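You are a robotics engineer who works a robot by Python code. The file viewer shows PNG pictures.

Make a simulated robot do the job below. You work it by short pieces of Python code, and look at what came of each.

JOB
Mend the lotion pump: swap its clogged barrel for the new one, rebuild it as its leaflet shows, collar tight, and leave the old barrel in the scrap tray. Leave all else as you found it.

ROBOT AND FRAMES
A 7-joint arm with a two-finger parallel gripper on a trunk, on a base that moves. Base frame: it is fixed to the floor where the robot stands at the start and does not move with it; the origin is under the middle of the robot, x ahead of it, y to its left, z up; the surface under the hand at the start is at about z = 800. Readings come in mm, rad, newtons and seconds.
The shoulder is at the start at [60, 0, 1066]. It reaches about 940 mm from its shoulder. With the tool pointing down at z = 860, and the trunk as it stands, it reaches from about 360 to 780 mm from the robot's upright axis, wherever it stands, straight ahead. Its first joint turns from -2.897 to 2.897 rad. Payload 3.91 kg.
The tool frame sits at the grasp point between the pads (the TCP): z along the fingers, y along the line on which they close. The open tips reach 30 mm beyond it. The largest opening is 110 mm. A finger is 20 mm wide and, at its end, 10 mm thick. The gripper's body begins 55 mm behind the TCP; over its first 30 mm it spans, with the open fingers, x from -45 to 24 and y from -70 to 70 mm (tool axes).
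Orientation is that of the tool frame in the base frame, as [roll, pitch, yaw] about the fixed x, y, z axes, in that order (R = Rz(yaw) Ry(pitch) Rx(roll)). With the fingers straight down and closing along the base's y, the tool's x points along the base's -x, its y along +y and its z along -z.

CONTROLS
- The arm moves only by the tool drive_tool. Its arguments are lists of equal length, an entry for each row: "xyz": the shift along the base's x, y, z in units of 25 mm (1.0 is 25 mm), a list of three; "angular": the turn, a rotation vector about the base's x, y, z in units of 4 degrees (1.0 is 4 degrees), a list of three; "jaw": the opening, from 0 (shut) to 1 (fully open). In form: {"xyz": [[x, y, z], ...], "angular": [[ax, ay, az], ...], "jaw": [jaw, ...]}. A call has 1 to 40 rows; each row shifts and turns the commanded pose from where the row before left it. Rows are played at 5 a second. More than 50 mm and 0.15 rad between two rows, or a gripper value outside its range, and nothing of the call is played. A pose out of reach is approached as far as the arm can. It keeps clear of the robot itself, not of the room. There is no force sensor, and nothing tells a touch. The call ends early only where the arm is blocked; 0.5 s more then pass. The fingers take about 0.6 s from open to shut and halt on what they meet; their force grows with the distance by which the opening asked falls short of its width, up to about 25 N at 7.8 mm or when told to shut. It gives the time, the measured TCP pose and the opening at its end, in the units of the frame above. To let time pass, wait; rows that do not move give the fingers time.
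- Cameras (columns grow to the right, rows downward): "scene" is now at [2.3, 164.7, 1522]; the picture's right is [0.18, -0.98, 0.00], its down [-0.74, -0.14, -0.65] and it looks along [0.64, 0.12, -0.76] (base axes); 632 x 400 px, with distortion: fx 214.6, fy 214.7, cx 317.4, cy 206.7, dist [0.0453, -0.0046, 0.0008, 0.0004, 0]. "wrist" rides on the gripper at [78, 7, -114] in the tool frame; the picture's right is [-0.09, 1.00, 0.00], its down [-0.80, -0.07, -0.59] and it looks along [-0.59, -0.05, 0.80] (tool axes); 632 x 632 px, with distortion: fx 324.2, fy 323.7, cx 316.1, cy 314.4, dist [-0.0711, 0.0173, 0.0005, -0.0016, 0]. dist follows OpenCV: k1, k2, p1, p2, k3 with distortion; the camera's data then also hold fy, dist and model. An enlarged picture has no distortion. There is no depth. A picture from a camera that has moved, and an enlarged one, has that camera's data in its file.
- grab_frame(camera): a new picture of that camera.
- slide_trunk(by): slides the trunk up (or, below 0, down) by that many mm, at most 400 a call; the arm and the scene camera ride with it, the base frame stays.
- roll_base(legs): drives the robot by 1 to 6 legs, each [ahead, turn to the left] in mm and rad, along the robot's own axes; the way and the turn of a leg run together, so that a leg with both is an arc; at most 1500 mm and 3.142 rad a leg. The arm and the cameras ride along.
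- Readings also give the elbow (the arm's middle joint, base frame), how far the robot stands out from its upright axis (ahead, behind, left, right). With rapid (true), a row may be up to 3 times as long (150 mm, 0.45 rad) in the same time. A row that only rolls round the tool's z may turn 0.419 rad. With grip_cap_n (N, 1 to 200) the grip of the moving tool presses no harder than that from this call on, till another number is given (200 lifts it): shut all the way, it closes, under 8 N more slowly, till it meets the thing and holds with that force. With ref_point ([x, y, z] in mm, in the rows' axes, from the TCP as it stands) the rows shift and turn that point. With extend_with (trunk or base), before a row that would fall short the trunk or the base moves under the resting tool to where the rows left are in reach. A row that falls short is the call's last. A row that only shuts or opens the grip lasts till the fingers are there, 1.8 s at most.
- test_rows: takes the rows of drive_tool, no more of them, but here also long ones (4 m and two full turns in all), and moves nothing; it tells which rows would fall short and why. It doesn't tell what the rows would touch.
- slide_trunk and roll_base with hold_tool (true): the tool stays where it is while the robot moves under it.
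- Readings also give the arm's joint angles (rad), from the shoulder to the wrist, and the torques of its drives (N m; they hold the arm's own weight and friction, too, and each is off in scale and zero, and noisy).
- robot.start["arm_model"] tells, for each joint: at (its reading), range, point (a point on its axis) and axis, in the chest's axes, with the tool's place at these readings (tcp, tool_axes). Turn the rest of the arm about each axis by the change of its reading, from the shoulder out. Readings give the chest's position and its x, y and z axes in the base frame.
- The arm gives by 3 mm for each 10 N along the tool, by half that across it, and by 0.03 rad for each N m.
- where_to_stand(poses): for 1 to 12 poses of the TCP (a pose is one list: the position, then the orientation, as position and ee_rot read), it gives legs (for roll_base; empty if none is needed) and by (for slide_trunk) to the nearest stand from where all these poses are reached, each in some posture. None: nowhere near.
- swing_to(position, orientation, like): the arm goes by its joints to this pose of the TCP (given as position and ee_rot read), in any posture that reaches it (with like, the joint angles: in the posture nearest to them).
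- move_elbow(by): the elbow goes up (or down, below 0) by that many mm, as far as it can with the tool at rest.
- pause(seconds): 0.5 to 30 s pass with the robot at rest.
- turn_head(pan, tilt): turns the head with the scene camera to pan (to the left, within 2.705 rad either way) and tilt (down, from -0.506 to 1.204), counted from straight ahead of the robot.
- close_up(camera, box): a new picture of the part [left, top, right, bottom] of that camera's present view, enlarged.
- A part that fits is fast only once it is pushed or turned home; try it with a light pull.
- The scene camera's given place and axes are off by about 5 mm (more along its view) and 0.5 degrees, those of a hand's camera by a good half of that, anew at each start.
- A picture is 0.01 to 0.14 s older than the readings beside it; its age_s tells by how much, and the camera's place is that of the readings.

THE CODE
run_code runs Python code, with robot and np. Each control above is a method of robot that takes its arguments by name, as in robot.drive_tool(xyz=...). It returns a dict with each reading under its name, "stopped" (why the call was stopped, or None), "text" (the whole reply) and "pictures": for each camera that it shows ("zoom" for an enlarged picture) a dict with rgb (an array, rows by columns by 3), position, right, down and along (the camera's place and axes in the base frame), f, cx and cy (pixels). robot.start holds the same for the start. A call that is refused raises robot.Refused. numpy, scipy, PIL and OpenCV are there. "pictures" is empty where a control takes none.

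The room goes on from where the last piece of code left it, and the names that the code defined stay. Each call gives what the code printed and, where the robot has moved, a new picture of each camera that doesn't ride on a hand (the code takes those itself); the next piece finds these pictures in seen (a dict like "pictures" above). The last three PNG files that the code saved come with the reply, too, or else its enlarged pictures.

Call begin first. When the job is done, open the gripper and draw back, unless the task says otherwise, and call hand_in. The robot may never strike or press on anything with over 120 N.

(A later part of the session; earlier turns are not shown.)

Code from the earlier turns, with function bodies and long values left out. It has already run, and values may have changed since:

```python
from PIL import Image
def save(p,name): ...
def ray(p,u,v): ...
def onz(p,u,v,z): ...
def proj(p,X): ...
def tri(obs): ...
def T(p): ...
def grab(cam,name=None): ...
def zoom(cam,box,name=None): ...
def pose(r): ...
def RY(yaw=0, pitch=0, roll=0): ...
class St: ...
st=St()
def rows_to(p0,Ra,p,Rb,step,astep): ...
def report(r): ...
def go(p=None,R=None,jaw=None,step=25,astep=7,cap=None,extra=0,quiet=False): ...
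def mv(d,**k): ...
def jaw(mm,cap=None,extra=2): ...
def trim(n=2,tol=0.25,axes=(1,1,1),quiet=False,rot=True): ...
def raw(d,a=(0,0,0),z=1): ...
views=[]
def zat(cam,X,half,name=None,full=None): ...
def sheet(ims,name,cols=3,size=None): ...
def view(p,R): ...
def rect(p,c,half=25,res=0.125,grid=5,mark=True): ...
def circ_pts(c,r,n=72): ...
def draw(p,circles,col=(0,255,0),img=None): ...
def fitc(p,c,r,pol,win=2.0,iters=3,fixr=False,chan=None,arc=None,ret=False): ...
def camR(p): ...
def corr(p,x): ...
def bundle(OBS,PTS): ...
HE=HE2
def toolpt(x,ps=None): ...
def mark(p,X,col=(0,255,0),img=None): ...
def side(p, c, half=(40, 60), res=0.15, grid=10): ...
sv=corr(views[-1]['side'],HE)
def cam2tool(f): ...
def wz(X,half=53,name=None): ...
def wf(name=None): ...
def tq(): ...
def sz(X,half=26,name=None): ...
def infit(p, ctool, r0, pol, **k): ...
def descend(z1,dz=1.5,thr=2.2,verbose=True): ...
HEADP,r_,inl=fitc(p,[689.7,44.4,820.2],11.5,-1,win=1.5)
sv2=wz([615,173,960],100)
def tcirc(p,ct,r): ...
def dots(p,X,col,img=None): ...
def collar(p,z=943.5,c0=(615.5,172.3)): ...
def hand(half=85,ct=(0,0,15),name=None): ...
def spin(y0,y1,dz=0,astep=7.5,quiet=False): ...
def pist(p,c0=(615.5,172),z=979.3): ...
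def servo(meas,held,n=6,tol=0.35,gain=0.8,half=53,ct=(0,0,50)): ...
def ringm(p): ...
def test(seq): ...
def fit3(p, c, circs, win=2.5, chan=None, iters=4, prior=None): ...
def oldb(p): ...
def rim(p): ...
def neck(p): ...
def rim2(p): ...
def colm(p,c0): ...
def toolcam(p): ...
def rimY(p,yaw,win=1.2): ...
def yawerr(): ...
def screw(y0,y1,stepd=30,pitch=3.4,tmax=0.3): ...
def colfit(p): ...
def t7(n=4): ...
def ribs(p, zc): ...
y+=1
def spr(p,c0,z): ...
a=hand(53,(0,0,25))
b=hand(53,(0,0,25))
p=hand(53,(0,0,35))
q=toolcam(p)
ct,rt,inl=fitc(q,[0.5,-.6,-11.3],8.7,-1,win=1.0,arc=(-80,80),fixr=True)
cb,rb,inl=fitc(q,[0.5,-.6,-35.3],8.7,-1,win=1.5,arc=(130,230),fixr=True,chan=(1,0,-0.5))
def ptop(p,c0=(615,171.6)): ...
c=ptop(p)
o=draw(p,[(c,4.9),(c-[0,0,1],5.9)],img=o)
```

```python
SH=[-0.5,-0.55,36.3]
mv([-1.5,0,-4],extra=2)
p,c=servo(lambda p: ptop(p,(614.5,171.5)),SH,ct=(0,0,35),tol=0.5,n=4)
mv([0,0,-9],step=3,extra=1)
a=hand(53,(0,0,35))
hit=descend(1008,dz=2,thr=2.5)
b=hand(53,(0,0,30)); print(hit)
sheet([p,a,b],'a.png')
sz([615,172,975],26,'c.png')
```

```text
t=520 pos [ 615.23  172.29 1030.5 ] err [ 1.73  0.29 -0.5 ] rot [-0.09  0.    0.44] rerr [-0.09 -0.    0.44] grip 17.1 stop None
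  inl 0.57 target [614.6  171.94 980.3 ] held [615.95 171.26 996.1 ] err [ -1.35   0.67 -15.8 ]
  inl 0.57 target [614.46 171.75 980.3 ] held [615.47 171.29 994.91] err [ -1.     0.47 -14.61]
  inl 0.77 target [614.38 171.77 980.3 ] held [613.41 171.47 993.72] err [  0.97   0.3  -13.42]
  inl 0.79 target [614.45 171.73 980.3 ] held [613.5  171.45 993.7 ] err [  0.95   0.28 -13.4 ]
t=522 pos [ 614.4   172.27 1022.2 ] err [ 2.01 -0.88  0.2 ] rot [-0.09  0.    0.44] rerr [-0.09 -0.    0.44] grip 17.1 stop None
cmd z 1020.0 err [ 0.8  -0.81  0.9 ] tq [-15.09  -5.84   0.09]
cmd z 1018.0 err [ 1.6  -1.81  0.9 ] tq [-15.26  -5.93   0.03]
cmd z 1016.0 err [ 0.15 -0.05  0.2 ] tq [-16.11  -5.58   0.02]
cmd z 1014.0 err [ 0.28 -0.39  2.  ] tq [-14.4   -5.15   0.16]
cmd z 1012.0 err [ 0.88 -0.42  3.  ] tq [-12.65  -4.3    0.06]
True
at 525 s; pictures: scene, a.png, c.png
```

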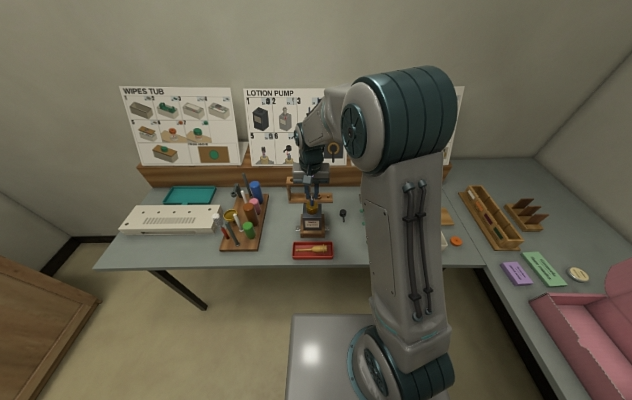

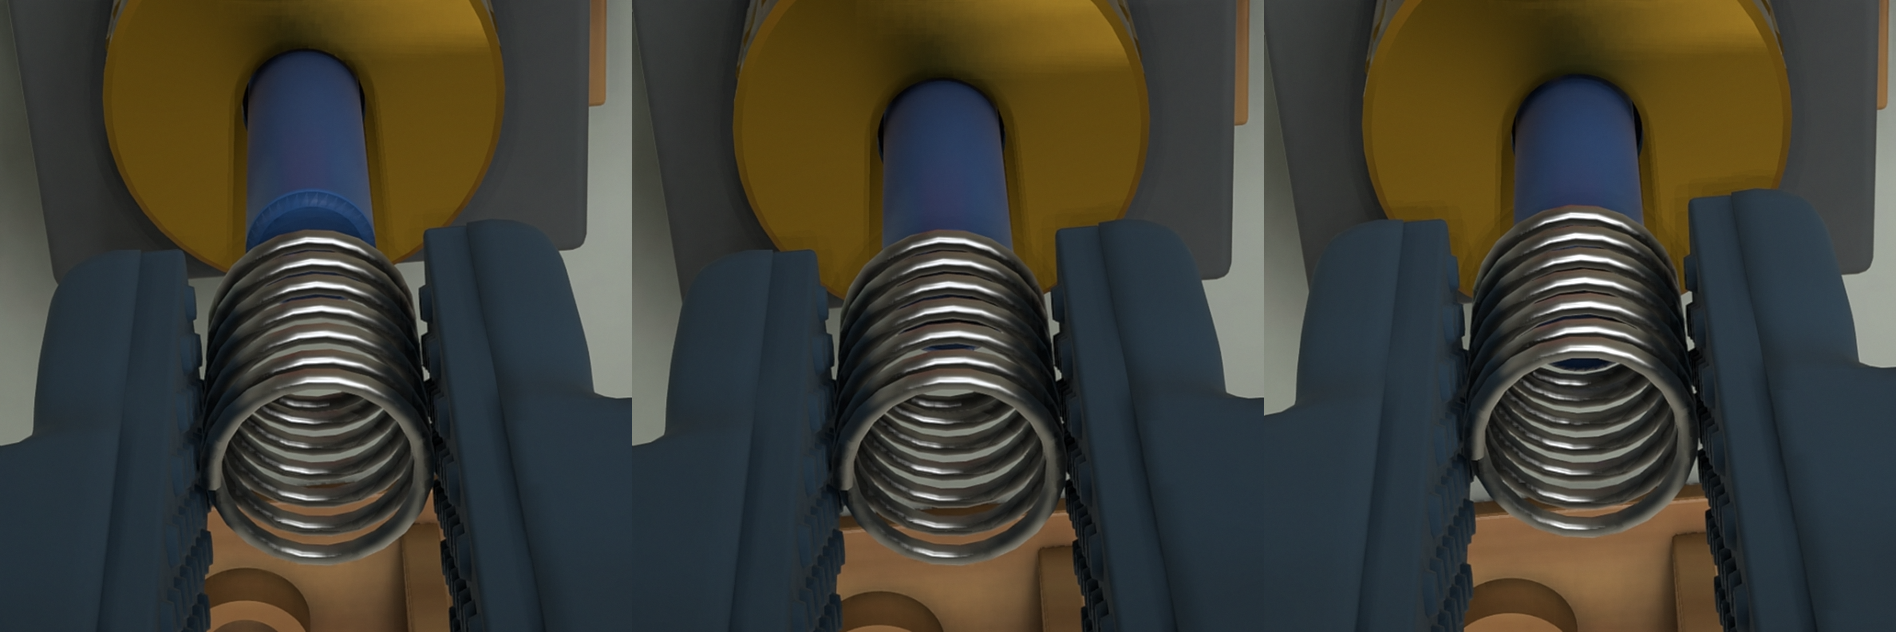

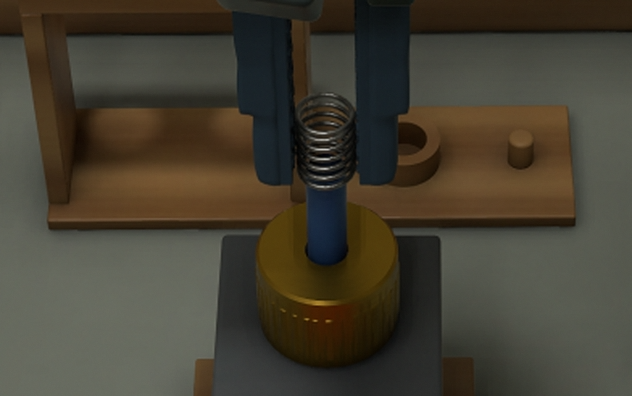

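```python
pb=b
mv([0,0,22],step=4,extra=2)
p=hand(53,(0,0,30)); q=toolcam(p)
c=ptop(p,(614.5,171.5)); print(c,p['pose'][0])
def helix(c_top,tilt=0,R_=7.85,L=24.4,turns=6.0,ph=-90):
    s=np.linspace(0,1,int(turns*50)); a=np.radians(ph)+2*np.pi*turns*s*HS
    z=-L*s
    return np.array(c_top)+np.stack([R_*np.cos(a)-z*np.tan(np.radians(tilt)),R_*np.sin(a),z],1)
ims=[]
HS=-1
for qq in [toolcam(a),q]:
    ims.append(dots(qq,helix([0.4,-.55,-11.1]),(255,0,0)))
ims.append(draw(p,[(c,4.9),(c-[0,0,1],5.9)]))
sheet(ims,'a.png')
```

```text
t=527 pos [ 613.95  172.07 1033.7 ] err [ 1.56 -1.09 -0.3 ] rot [-0.09  0.    0.44] rerr [-0.09 -0.    0.44] grip 17.4 stop None
  inl 0.61 [614.75 172.23 980.3 ] [ 614.74  171.41 1034.32]
at 527 s; pictures: scene, a.png
```

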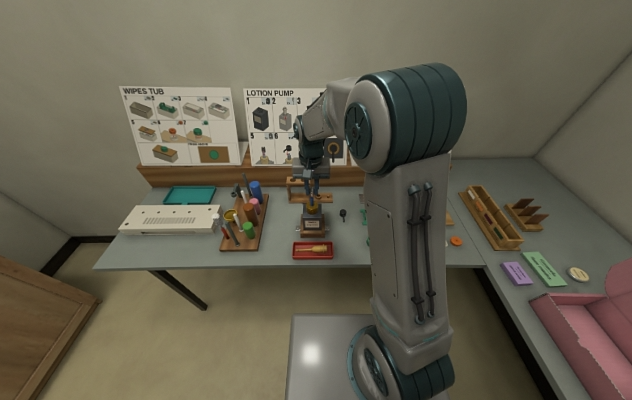

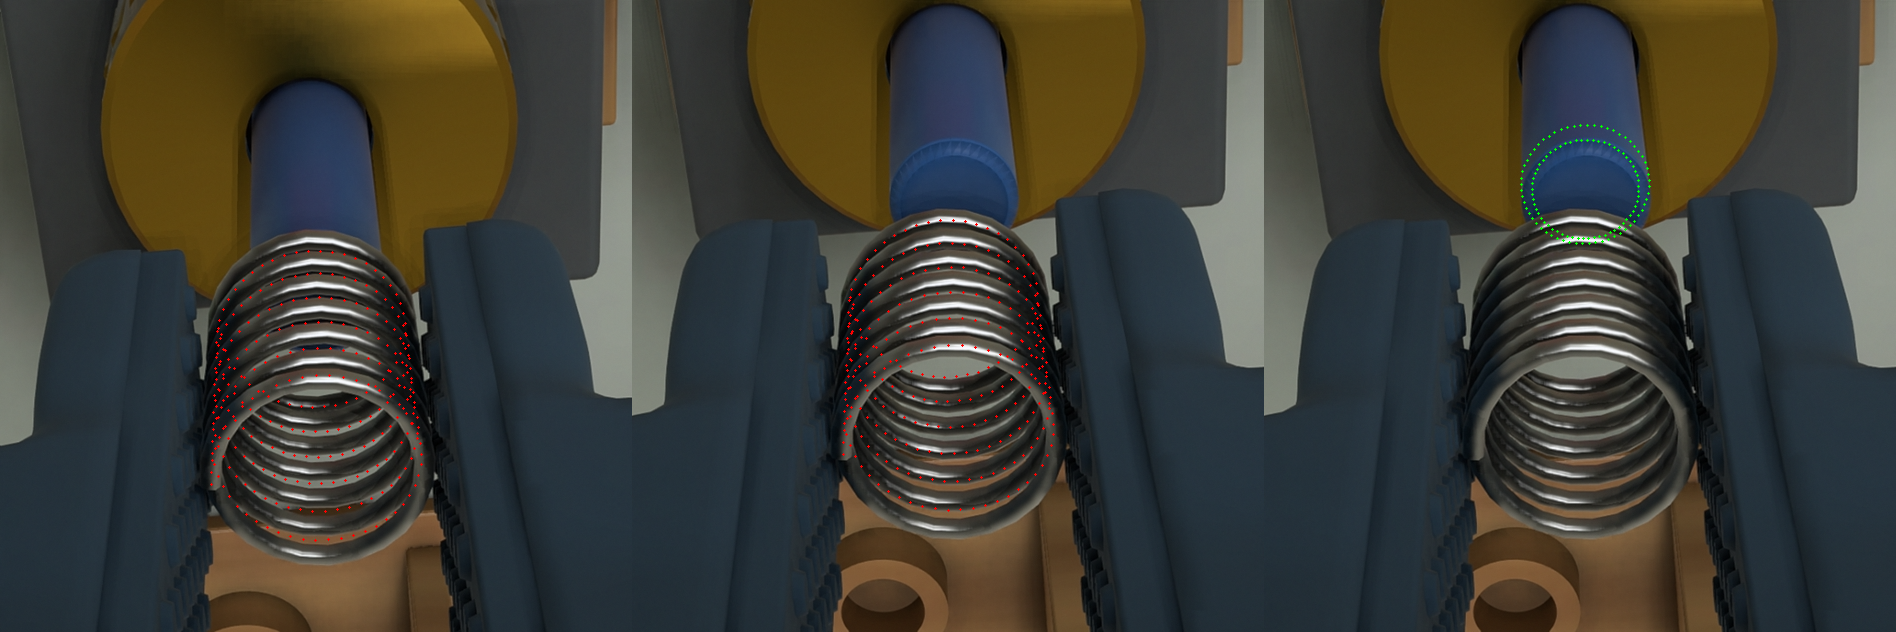

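```python
def ptop(p,c0=(615.5,171.8)):
    c,r_,inl=fitc(p,[c0[0],c0[1],979.3],5.9,-1,win=1.8,arc=(100,260),chan=(-1,1,0.5),fixr=True); print('  inl',round(inl,2),end=' '); return c
SH=[-1.2,-0.55,36.0]
go(st.p+[1.2,0.6,0],RY(0,-2),extra=2)
p,c=servo(ptop,SH,ct=(0,0,30),tol=0.45,n=5,gain=0.6)
Image.fromarray(draw(p,[(c+[0,0,1],4.9),(c,5.9)])).save('a.png')
```

```text
t=527 pos [ 614.35  171.57 1033.5 ] err [ 0.76 -2.19 -0.5 ] rot [-0.09  2.06  0.38] rerr [-0.09  0.06  0.38] grip 17.4 stop None
  inl 0.8 target [615.31 172.1  979.3 ] held [614.67 170.75 998.17] err [  0.64   1.34 -18.87]
  inl 0.77 target [614.96 171.56 979.3 ] held [ 613.99  171.47 1000.08] err [  0.97   0.09 -20.78]
  inl 0.81 target [615.3  172.18 979.3 ] held [615.88 172.3  998.49] err [ -0.59  -0.12 -19.19]
  inl 0.83 target [615.24 172.19 979.3 ] held [615.81 172.23 998.6 ] err [ -0.56  -0.04 -19.3 ]
  inl 0.81 target [614.48 172.56 979.3 ] held [615.33 173.38 997.95] err [ -0.86  -0.82 -18.65]
at 530 s; pictures: scene, a.png
```

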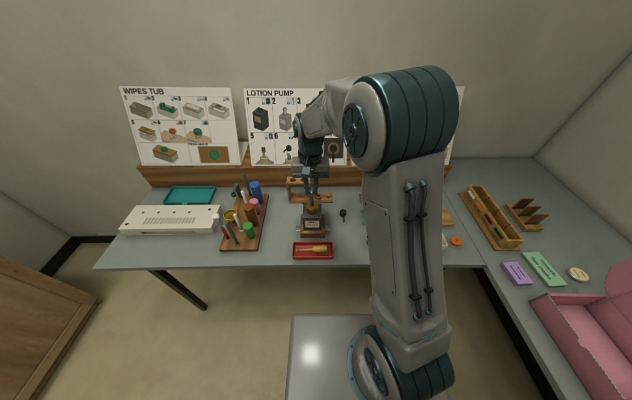

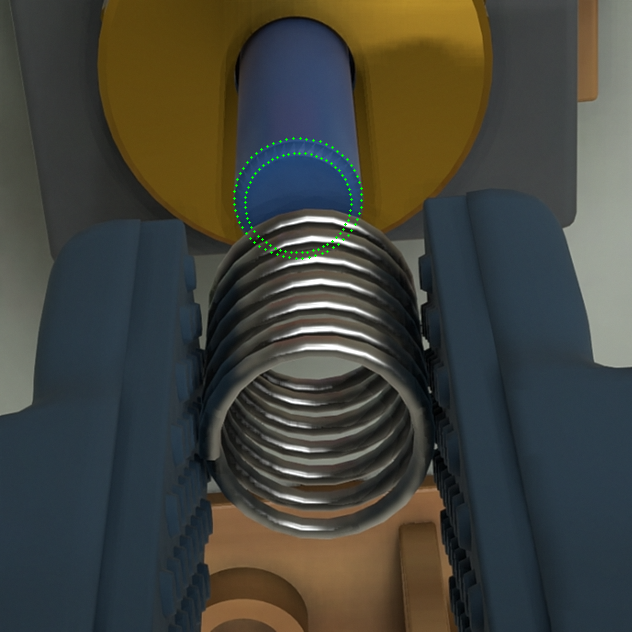

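```python
def pbase(p):
    c,r_,inl=fitc(p,[615,172,943.5],6.7,1,win=2.0,arc=(100,260),chan=(1,0.3,-1),fixr=True); print('  inl',round(inl,2),end=' '); return c
cb=pbase(p); OFF=c-cb; print(cb,OFF)
mv([-0.4,-0.4,-13],step=4,extra=2)
p,c=servo(lambda p: pbase(p)+OFF,SH,ct=(0,0,35),tol=0.55,n=6,gain=0.6)
o=draw(p,[(c,5.9),(c-OFF,6.7)]); o=dots(p,tcirc(p,SH,7.0),(255,0,0),o)
Image.fromarray(o).save('a.png')
```

```text
inl 1.0 [615.72 172.56 943.5 ] [-1.24  0.   35.8 ]
t=531 pos [ 613.87  174.03 1022.3 ] err [ 0.4  -0.08  1.3 ] rot [-0.09  2.06  0.38] rerr [-0.09  0.06  0.38] grip 17.4 stop None
  inl 1.0 target [614.85 171.88 979.3 ] held [614.11 171.95 986.37] err [ 0.73 -0.07 -7.07]
  inl 1.0 target [614.9  172.03 979.3 ] held [614.32 172.15 986.3 ] err [ 0.58 -0.11 -7.  ]
  inl 1.0 target [614.9  171.99 979.3 ] held [614.33 172.23 986.2 ] err [ 0.57 -0.24 -6.9 ]
  inl 1.0 target [614.77 172.75 979.3 ] held [615.87 173.16 984.54] err [-1.1  -0.41 -5.24]
  inl 1.0 target [614.87 172.63 979.3 ] held [614.98 172.88 986.13] err [-0.11 -0.26 -6.83]
at 533 s; pictures: scene, a.png
```

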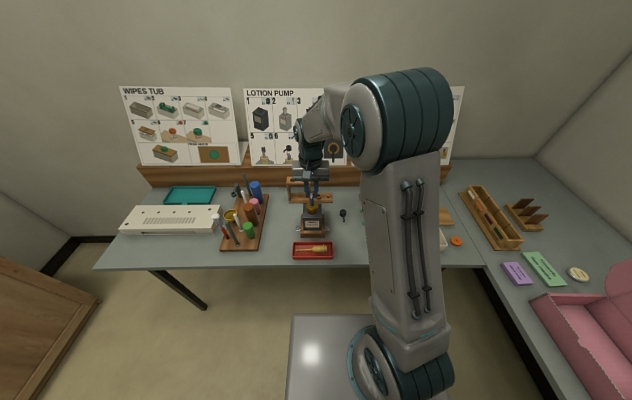

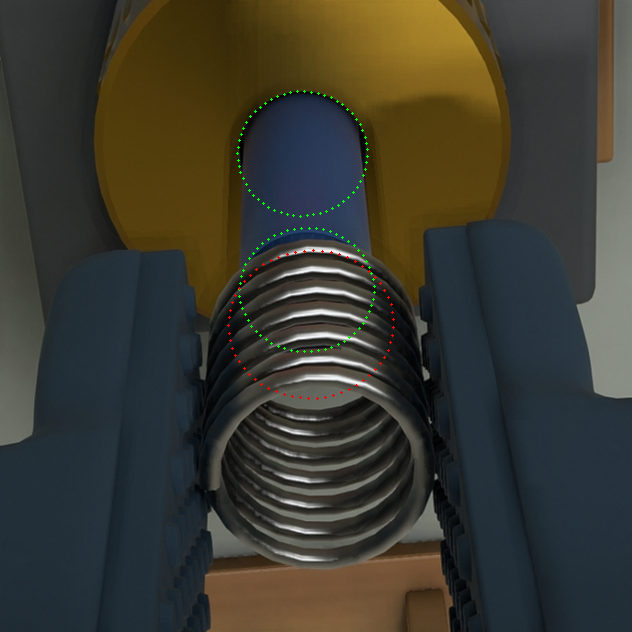

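```python
mv([0,0,-3],extra=1)
p,c=servo(lambda p: pbase(p)+OFF,SH,ct=(0,0,35),tol=0.7,n=4,gain=0.6)
hit=descend(1008,dz=2,thr=2.6)
b=hand(53,(0,0,30)); print(hit)
sheet([p,b],'a.png',cols=2)
sz([615,172,975],26,'c.png')
```

```text
t=533 pos [ 614.77  173.01 1017.7 ] err [ 0.83 -0.6  -0.3 ] rot [-0.09  2.06  0.38] rerr [-0.09  0.06  0.38] grip 17.4 stop None
  inl 1.0 target [614.38 172.36 979.3 ] held [614.67 171.85 981.62] err [-0.29  0.5  -2.32]
cmd z 1016.0 err [ 0.38 -0.3   0.5 ] tq [-15.38  -5.85   0.19]
cmd z 1014.0 err [ 2.12 -0.79  1.7 ] tq [-15.64  -6.03   0.07]
cmd z 1012.0 err [ 2.68 -1.02  0.3 ] tq [-16.01  -6.07   0.09]
cmd z 1010.0 err [ 1.41 -0.73  1.  ] tq [-15.69  -5.53   0.06]
cmd z 1008.0 err [ 2.17 -0.08  0.6 ] tq [-16.09  -6.13   0.09]
False
at 536 s; pictures: scene, a.png, c.png
```

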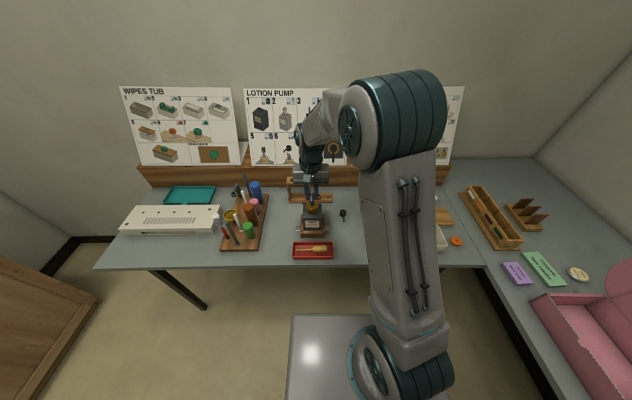

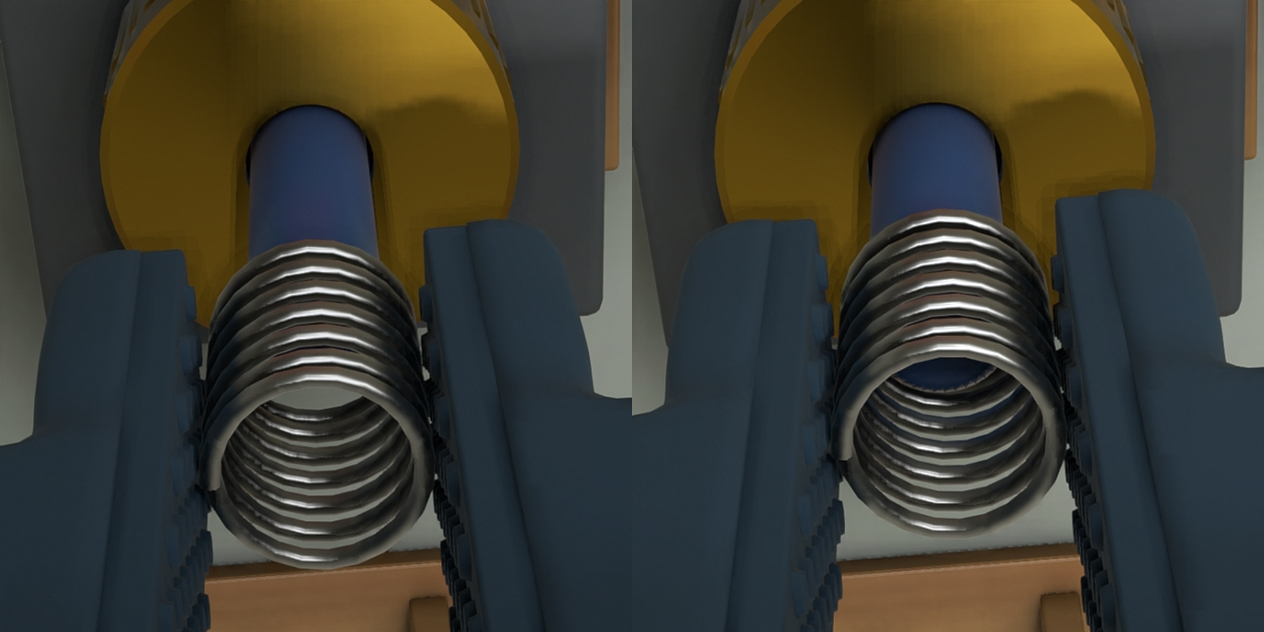

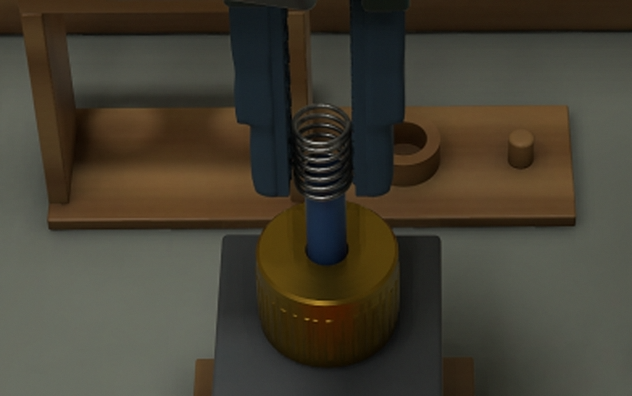

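```python
mv([0,0,-20],step=3,extra=1)
hit=descend(976,dz=1.5,thr=2.0)
b=hand(53,(0,0,25),'a.png'); print(hit,b['pose'][0])
sz([615,172,960],26,'c.png')
```

```text
t=538 pos [615.32 172.68 987.8 ] err [ 1.37 -0.93 -0.2 ] rot [-0.03  2.12  0.44] rerr [-0.03  0.12  0.44] grip 17.4 stop None
cmd z 986.5 err [ 1.34 -0.61  0.3 ] tq [-15.88  -5.22   0.05]
cmd z 985.0 err [ 1.63 -1.6   0.8 ] tq [-16.08  -5.26   0.07]
cmd z 983.5 err [ 1.72  0.63 -0.2 ] tq [-16.23  -5.92   0.22]
cmd z 982.0 err [ 0.68 -0.77 -0.6 ] tq [-16.15  -5.76   0.  ]
cmd z 980.5 err [ 1.09 -0.35  1.4 ] tq [-16.41  -5.41   0.04]
cmd z 979.0 err [ 1.36 -0.52  1.  ] tq [-16.08  -5.44   0.03]
cmd z 977.5 err [ 1.36 -0.52  2.3 ] tq [-15.03  -5.17   0.07]
True [614.8  172.67 979.28]
at 542 s; pictures: scene, a.png, c.png
```

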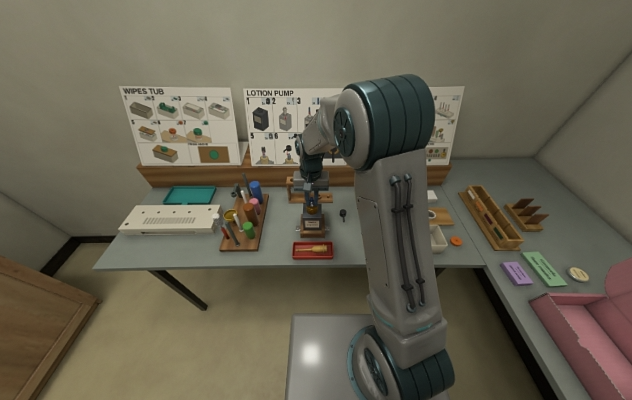

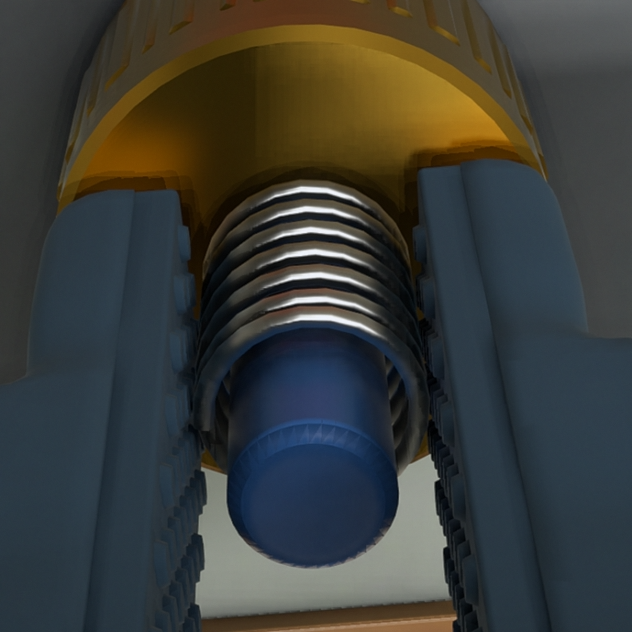

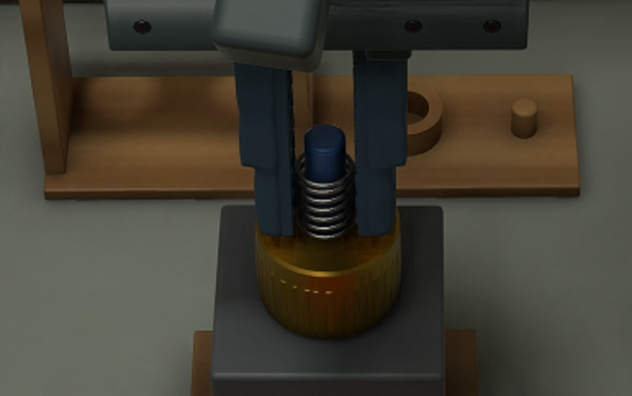

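```python
mv([0,0,2],extra=1); jaw(34,extra=3)
go(st.p+[0,0,50],RY(0),step=8,extra=1)
go([615,120,1060],RY(45,20),quiet=True)
go([620,80,1010],RY(90,45),jaw=110/110,extra=2)
sv5=wz([615,173,960],100)
sheet([side(sv2,[615.5,172.0,945],half=(35,45),res=.1),side(sv5,[615.5,172.0,945],half=(35,45),res=.1)],'a.png',cols=2)
go([670,50,1000],RY(20,5),jaw=48/110,quiet=True)
go([689,44,880],RY(0),extra=2)
p=hand(85,(10,0,55)); c,r_,inl=fitc(p,HEADP,11.6,-1,win=1.5); e=c-toolpt([0,-.6,0],p['pose']); print(c,r_,inl,e)
Image.fromarray(rect(p,[c[0]-15,c[1],817],half=40,res=.125)).save('b.png')
```

```text
t=542 pos [615.33 173.19 979.8 ] err [ 1.38 -0.42  0.3 ] rot [-0.03  2.29  0.44] rerr [-0.04  0.29  0.44] grip 17.4 stop None
t=543 pos [615.35 173.29 979.7 ] err [ 1.4  -0.32  0.2 ] rot [0.03 2.06 0.38] rerr [0.03 0.06 0.38] grip 33.5 stop None
t=545 pos [ 615.1   172.63 1028.2 ] err [ 1.15 -0.98 -1.3 ] rot [-0.09  0.    0.26] rerr [-0.09 -0.    0.26] grip 33.5 stop None
t=549 pos [ 620.3   81.8 1008.7] err [ 0.3  1.8 -1.3] rot [ -0.21 -45.26  90.5 ] rerr [ 0.26 -0.14  0.36] grip 110.0 stop None
t=554 pos [688.98  46.16 879.4 ] err [-0.02  2.16 -0.6 ] rot [0.09 0.06 0.55] rerr [0.09 0.06 0.55] grip 47.3 stop None
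[688.62  42.66 820.2 ] 11.536445353694248 0.9555555555555556 [ -0.55   0.13 -57.88]
at 554 s; pictures: scene, a.png, b.png
```

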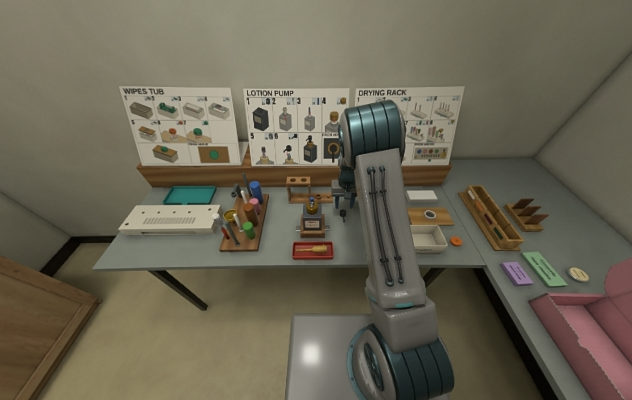

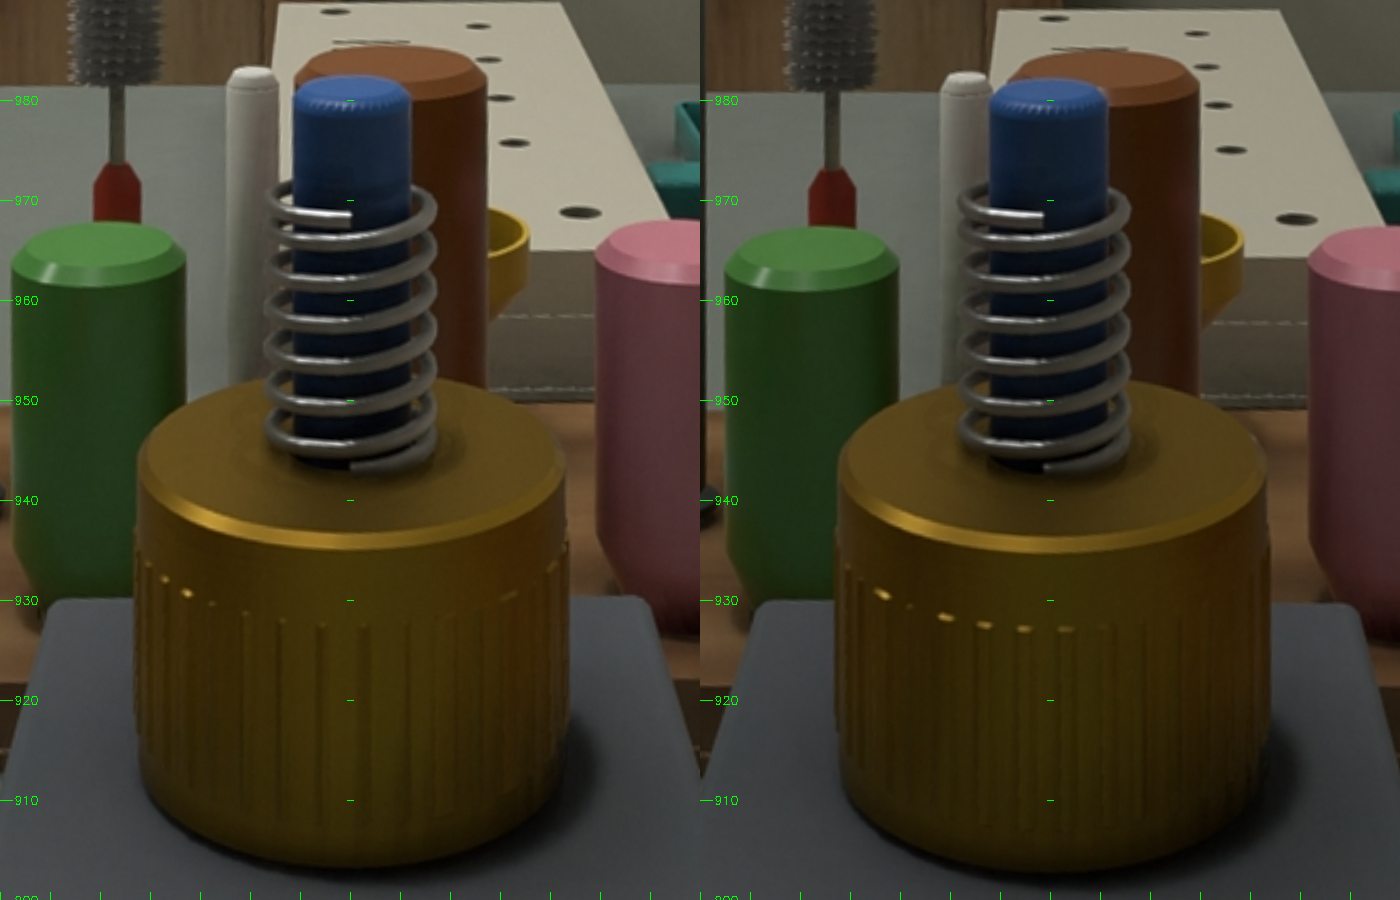

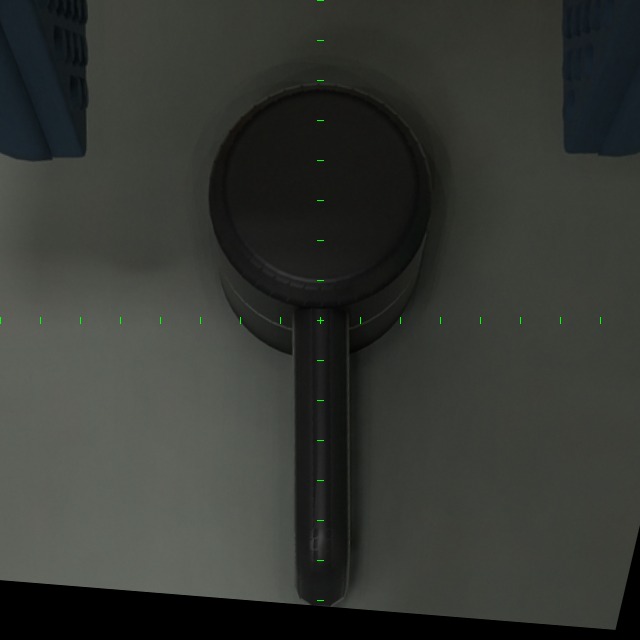

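```python
mv([e[0],e[1],830.5-878.1],step=10,extra=2)
p=hand(70); ch,rh,inl=infit(p,[0,-.6,p['pose'][0][2]-820.2],11.5,-1,win=1.5); print(ch,rh,inl,p['pose'][0])
if abs(ch[0])>0.8: mv([-ch[0],0,0],extra=2)
jaw(0,cap=200,extra=4)
a=hand(70); print(a['pose'][0])
mv([0,0,30],step=8,extra=1)
p=hand(70); q=toolcam(p)
for z in [8.5,9.4,10.3]: print(fitc(q,[0,-.6,-z],11.5,-1,win=1.5))
go([680,60,1040],quiet=True)
go([660,186,1030],extra=2)
pp=wz([615.5,172,962],60)
def colrim(p,c0=(615.5,172.2),arc=(0,360)):
    c3,inl=fit3(p,[c0[0],c0[1],942.4],[(0,21.45,-1,arc)],win=1.5,chan=(1,0.3,-1)); print('  inl',round(inl,2),end=' '); return c3
cr=colrim(pp); print(cr)
ctp,r_,inl=fitc(pp,[615.5,172,cr[2]+36.9],5.9,-1,win=2,chan=(-1,0,1),arc=(-110,110),fixr=True); print(ctp,inl,ctp-cr)
sheet([p,draw(pp,[(cr,21.45),(ctp,5.9)])],'a.png',cols=2)
```

```text
t=556 pos [688.53  44.62 833.5 ] err [0.08 0.49 1.1 ] rot [0.09 0.06 0.55] rerr [0.09 0.06 0.55] grip 47.3 stop None
[-0.24 -0.66 12.88] 11.534907744923858 0.8777777777777778 [689.32  43.98 833.08]
t=557 pos [688.55  44.71 833.4 ] err [0.1  0.58 1.  ] rot [0.09 0.06 0.55] rerr [0.09 0.06 0.55] grip 26.9 stop None
[689.34  44.17 832.98]
t=558 pos [690.38  44.61 863.3 ] err [1.92 0.48 0.9 ] rot [0.09 0.06 0.55] rerr [0.09 0.06 0.55] grip 26.9 stop None
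(array([-1.87, -0.48, -8.5 ]), np.float64(11.512871265608368), np.float64(0.4777777777777778))
(array([-1.34, -0.75, -9.4 ]), np.float64(11.636939199917116), np.float64(0.5111111111111111))
(array([ -0.73,  -0.49, -10.3 ]), np.float64(11.681874401915799), np.float64(0.5))
t=562 pos [ 662.06  187.44 1031.9 ] err [2.06 1.44 1.9 ] rot [0.09 0.06 0.55] rerr [0.09 0.06 0.55] grip 26.9 stop None
  inl 0.91 [616.48 171.22 942.76]
[616.02 171.19 979.66] 1.0 [-0.47 -0.03 36.9 ]
at 562 s; pictures: scene, a.png
```

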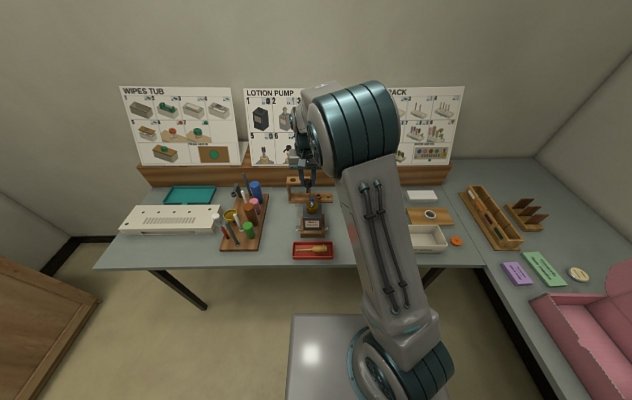

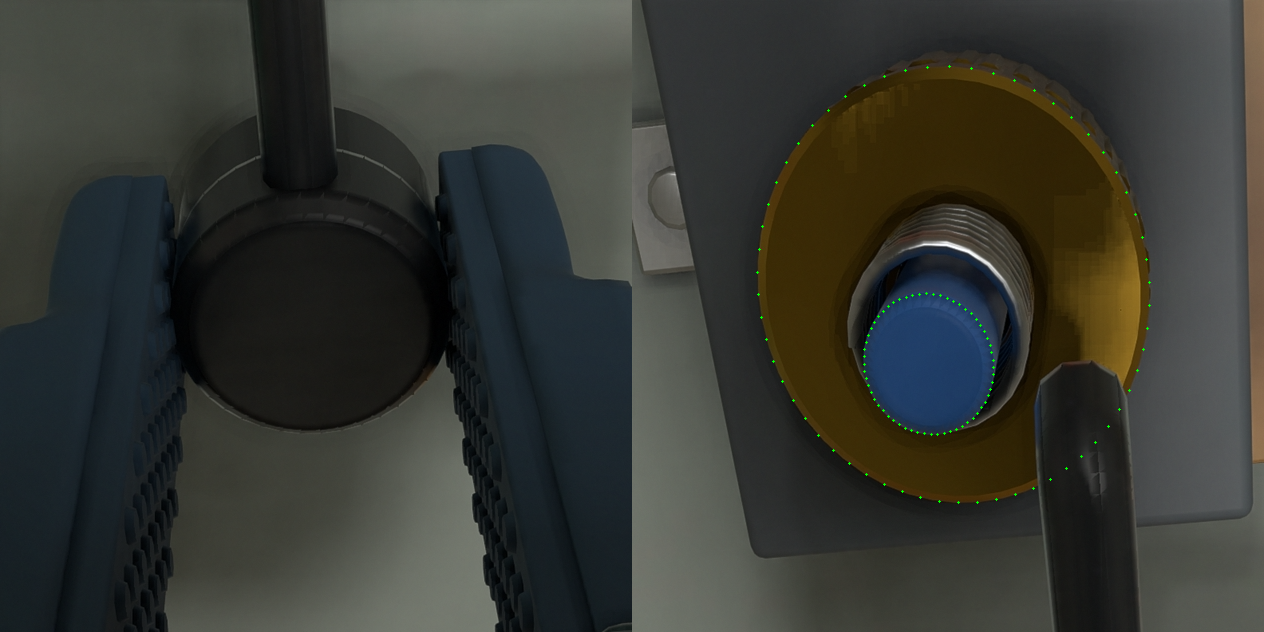

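```python
q=toolcam(hand(70)); print(fitc(q,[0.2,-.6,-12.8],11.5,-1,win=1.0))
HH=[-0.3,-0.6,36.0]
go([614,172,1030],RY(-1),extra=1)
go([614,172,1020],step=5,extra=2)
def ptarget(p):
    cr=colrim(p,arc=(50,310)); return cr+[-0.45,0,37.9]
p,c=servo(ptarget,HH,ct=(0,0,40),half=70,tol=0.4,n=7,gain=0.6)
o=draw(p,[(c-[-.45,0,37.9],21.45),(c,4.9)]); o=dots(p,tcirc(p,HH,13.8),(255,0,0),o)
sheet([p,o],'a.png',cols=2)
```

```text
(array([  0.2 ,  -0.46, -12.8 ]), np.float64(11.486904499085568), np.float64(0.9111111111111111))
t=563 pos [ 615.74  173.2  1033.7 ] err [1.74 1.2  3.7 ] rot [ 0.03 -0.11 -0.48] rerr [ 0.03 -0.12  0.52] grip 26.9 stop None
t=564 pos [ 614.43  172.37 1022.8 ] err [0.43 0.37 2.8 ] rot [ 0.03 -0.11 -0.48] rerr [ 0.03 -0.12  0.52] grip 26.9 stop None
  inl 0.91 target [615.11 172.02 980.39] held [614.78 171.21 985.42] err [ 0.33  0.81 -5.02]
  inl 0.9 target [614.96 173.05 980.2 ] held [615.9  173.19 985.38] err [-0.93 -0.14 -5.17]
  inl 0.87 target [615.04 170.97 981.8 ] held [614.8  171.75 985.59] err [ 0.24 -0.78 -3.79]
  inl 0.87 target [615.67 171.36 982.59] held [615.45 171.31 986.29] err [ 0.22  0.04 -3.7 ]
at 566 s; pictures: scene, a.png
```

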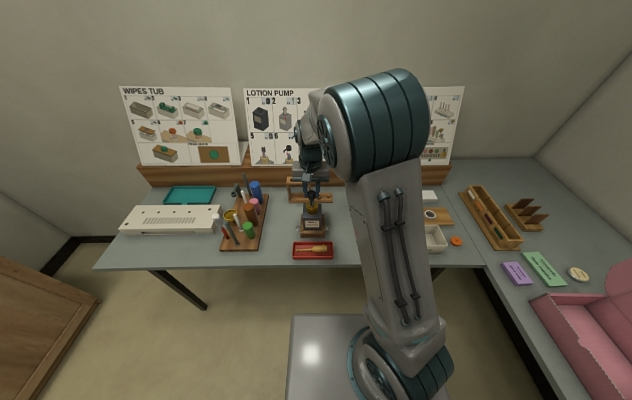

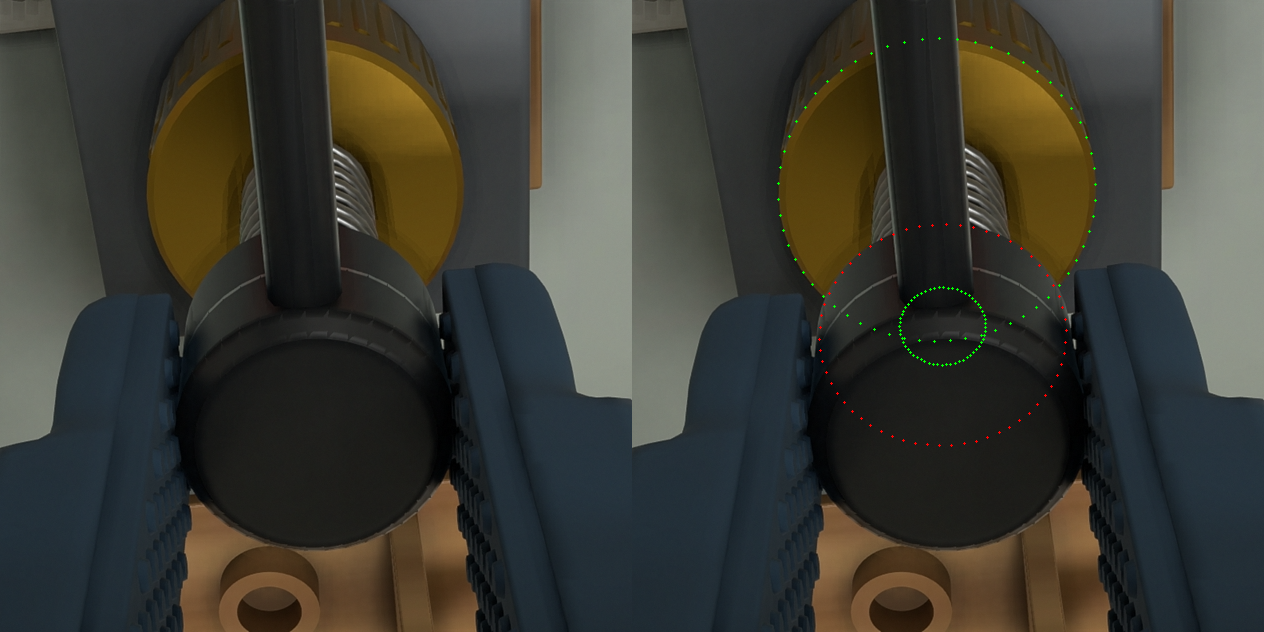

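```python
st.p=st.p+[0,0,2.3]
hit=descend(1004,dz=1.5,thr=2.8)
p=hand(70,(0,0,30)); c=ptarget(p); print(hit,c-toolpt(HH,p['pose']))
print(fitc(toolcam(p),[0.2,-.6,-12.8],11.5,-1,win=1.0))
save(p,'a.png')
sz([615,172,970],26,'c.png')
```

```text
cmd z 1020.8 err [ 2.24  1.61 -0.3 ] tq [-15.12  -5.75   0.02]
cmd z 1019.3 err [ 0.37 -0.32 -0.2 ] tq [-15.45  -5.99   0.06]
cmd z 1017.8 err [ 0.86  0.49 -0.5 ] tq [-15.19  -5.63   0.  ]
cmd z 1016.3 err [ 1.4   0.16 -2.1 ] tq [-15.28  -5.65   0.1 ]
cmd z 1014.8 err [ 1.49  0.55 -1.4 ] tq [-15.28  -6.     0.07]
cmd z 1013.3 err [ 1.67 -0.   -1.1 ] tq [-14.86  -5.78   0.22]
cmd z 1011.8 err [ 0.71 -0.2  -1.6 ] tq [-14.27  -4.83   0.07]
cmd z 1010.3 err [ 1.87 -0.04 -0.1 ] tq [-13.85  -4.63   0.03]
cmd z 1008.8 err [3.64 0.07 0.2 ] tq [-13.72  -4.43   0.08]
cmd z 1007.3 err [ 2.12 -0.31  0.9 ] tq [-13.24  -3.97   0.12]
cmd z 1005.8 err [1.75 0.8  1.6 ] tq [-12.61  -4.08   0.15]
cmd z 1004.3 err [ 1.5   1.06 -0.1 ] tq [-12.7   -4.01   0.  ]
cmd z 1004.0 err [1.5  1.06 0.1 ] tq [-12.93  -4.34   0.14]
  inl 0.76 False [-0.45  0.49 12.74]
(array([  0.22,  -0.5 , -12.8 ]), np.float64(11.49895041755179), np.float64(0.8666666666666667))
at 572 s; pictures: scene, a.png, c.png
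```

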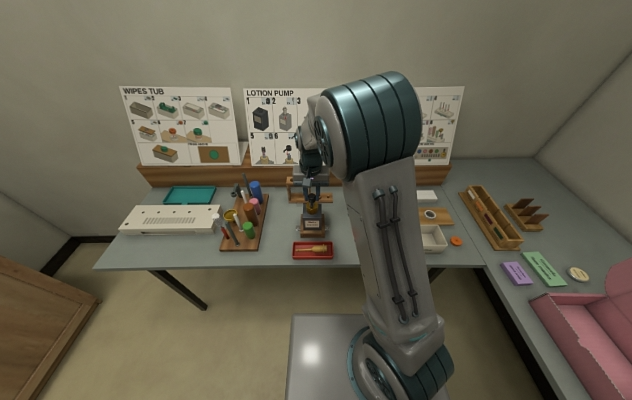

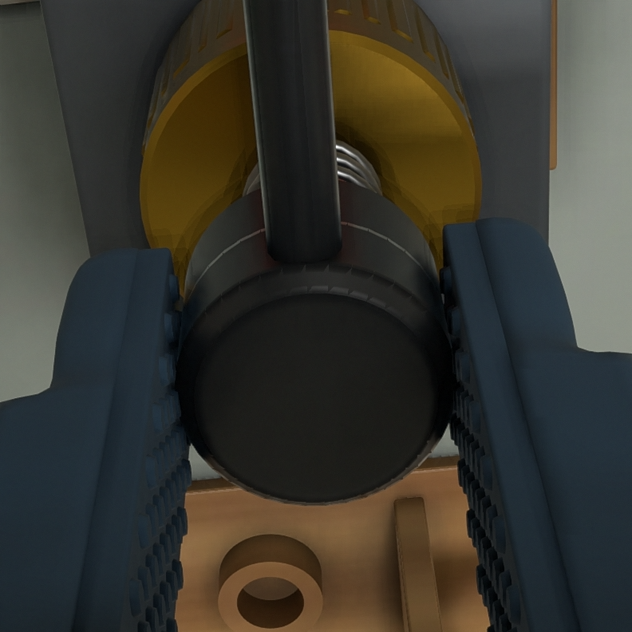

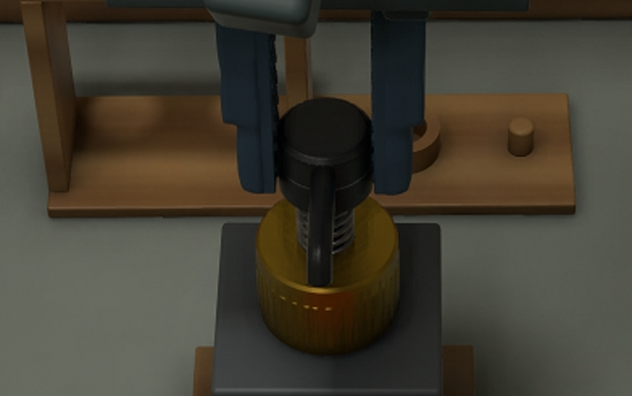

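```python
for i in range(3):
    mv([0,0,-1.5],extra=2); print(tq()[[1,3]])
    p=hand(70,(0,0,30)); c=ptarget(p); print(c-toolpt(HH,p['pose']),fitc(toolcam(p),[0.2,-.6,-12.8],11.5,-1,win=1.0))
save(p,'a.png')
```

```text
t=573 pos [ 614.9   172.67 1004.  ] err [1.12 0.74 1.5 ] rot [ 0.32 -0.23 -0.48] rerr [ 0.32 -0.23  0.52] grip 26.9 stop None
[-12.45  -2.93]
  inl 0.71 [-0.16  0.73 12.89] (array([  0.22,  -0.43, -12.8 ]), np.float64(11.490345504010556), np.float64(0.8777777777777778))
t=574 pos [ 615.04  172.85 1003.9 ] err [1.26 0.91 2.9 ] rot [ 0.26 -0.11 -0.48] rerr [ 0.26 -0.12  0.52] grip 26.9 stop None
[-10.88  -2.78]
  inl 0.76 [-0.29  0.67 13.04] (array([  0.23,  -0.48, -12.8 ]), np.float64(11.498636496436927), np.float64(0.9))
t=574 pos [ 615.04  172.85 1003.9 ] err [1.26 0.91 4.4 ] rot [ 0.26 -0.11 -0.48] rerr [ 0.26 -0.12  0.52] grip 26.9 stop None
[-8.46 -2.19]
  inl 0.76 [-0.27  0.67 13.01] (array([  0.23,  -0.47, -12.8 ]), np.float64(11.47586556303825), np.float64(0.8777777777777778))
at 575 s; pictures: scene, a.png
```

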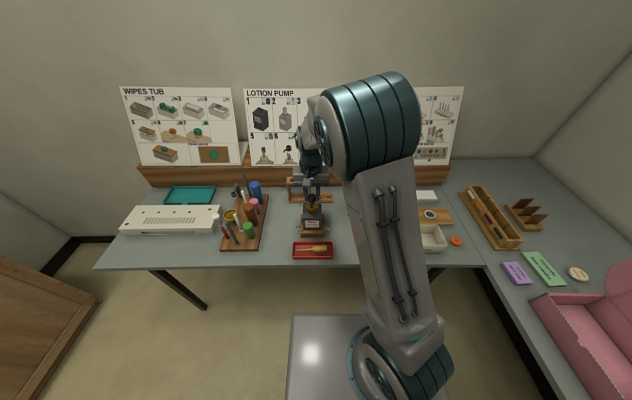

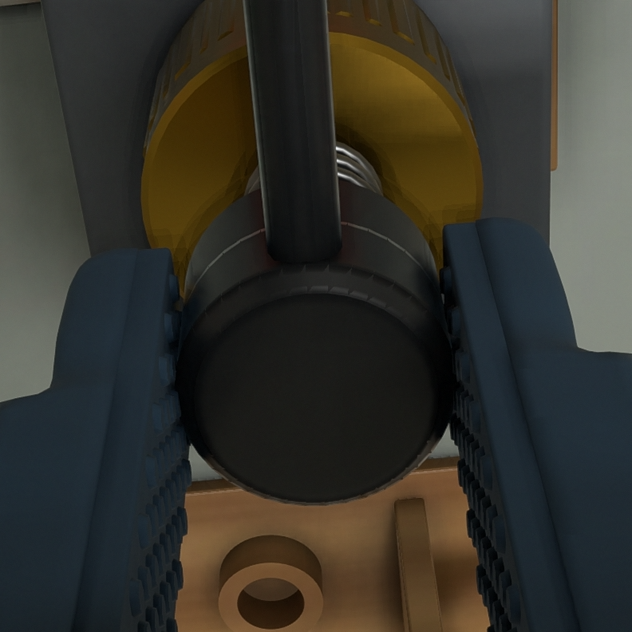

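```python
mv([0,0,4.5],extra=1); jaw(50,extra=3)
mv([0,0,60],step=10,extra=1)
go([690,180,1080],RY(0),jaw=1.0,extra=2)
top=wz([605,172,960],90)
go([650,110,1070],RY(45,20),quiet=True)
go([620,80,1010],RY(90,45),extra=2)
sv6=wz([615,173,960],100)
sheet([side(sv,[615.5,172.0,950],half=(55,50),res=.12),side(sv6,[615.5,172.0,950],half=(55,50),res=.12)],'a.png',cols=2)
sheet([rect(corr(views[8]['full'],HE),[605,172,985],half=55,res=.2),rect(top,[605,172,985],half=55,res=.2)],'b.png',cols=2)
```

```text
t=575 pos [ 615.26  172.9  1004.  ] err [1.48 0.96 0.  ] rot [ 0.15 -0.06 -0.42] rerr [ 0.15 -0.06  0.58] grip 26.9 stop None
t=576 pos [ 615.61  172.62 1001.4 ] err [ 1.83  0.68 -2.6 ] rot [ 0.15 -0.06 -0.42] rerr [ 0.15 -0.06  0.58] grip 50.0 stop None
t=578 pos [ 614.83  172.79 1062.8 ] err [ 1.05  0.86 -1.2 ] rot [ 0.15 -0.06 -0.42] rerr [ 0.15 -0.06  0.58] grip 50.0 stop None
t=579 pos [ 691.09  181.15 1078.2 ] err [ 1.09  1.15 -1.8 ] rot [-0.03  0.    0.44] rerr [-0.03 -0.    0.44] grip 109.7 stop None
t=584 pos [ 621.49   79.8  1007.9 ] err [ 1.49 -0.2  -2.1 ] rot [ -0.09 -44.98  90.16] rerr [-0.02 -0.06  0.1 ] grip 109.7 stop None
at 584 s; pictures: scene, a.png, b.png
```

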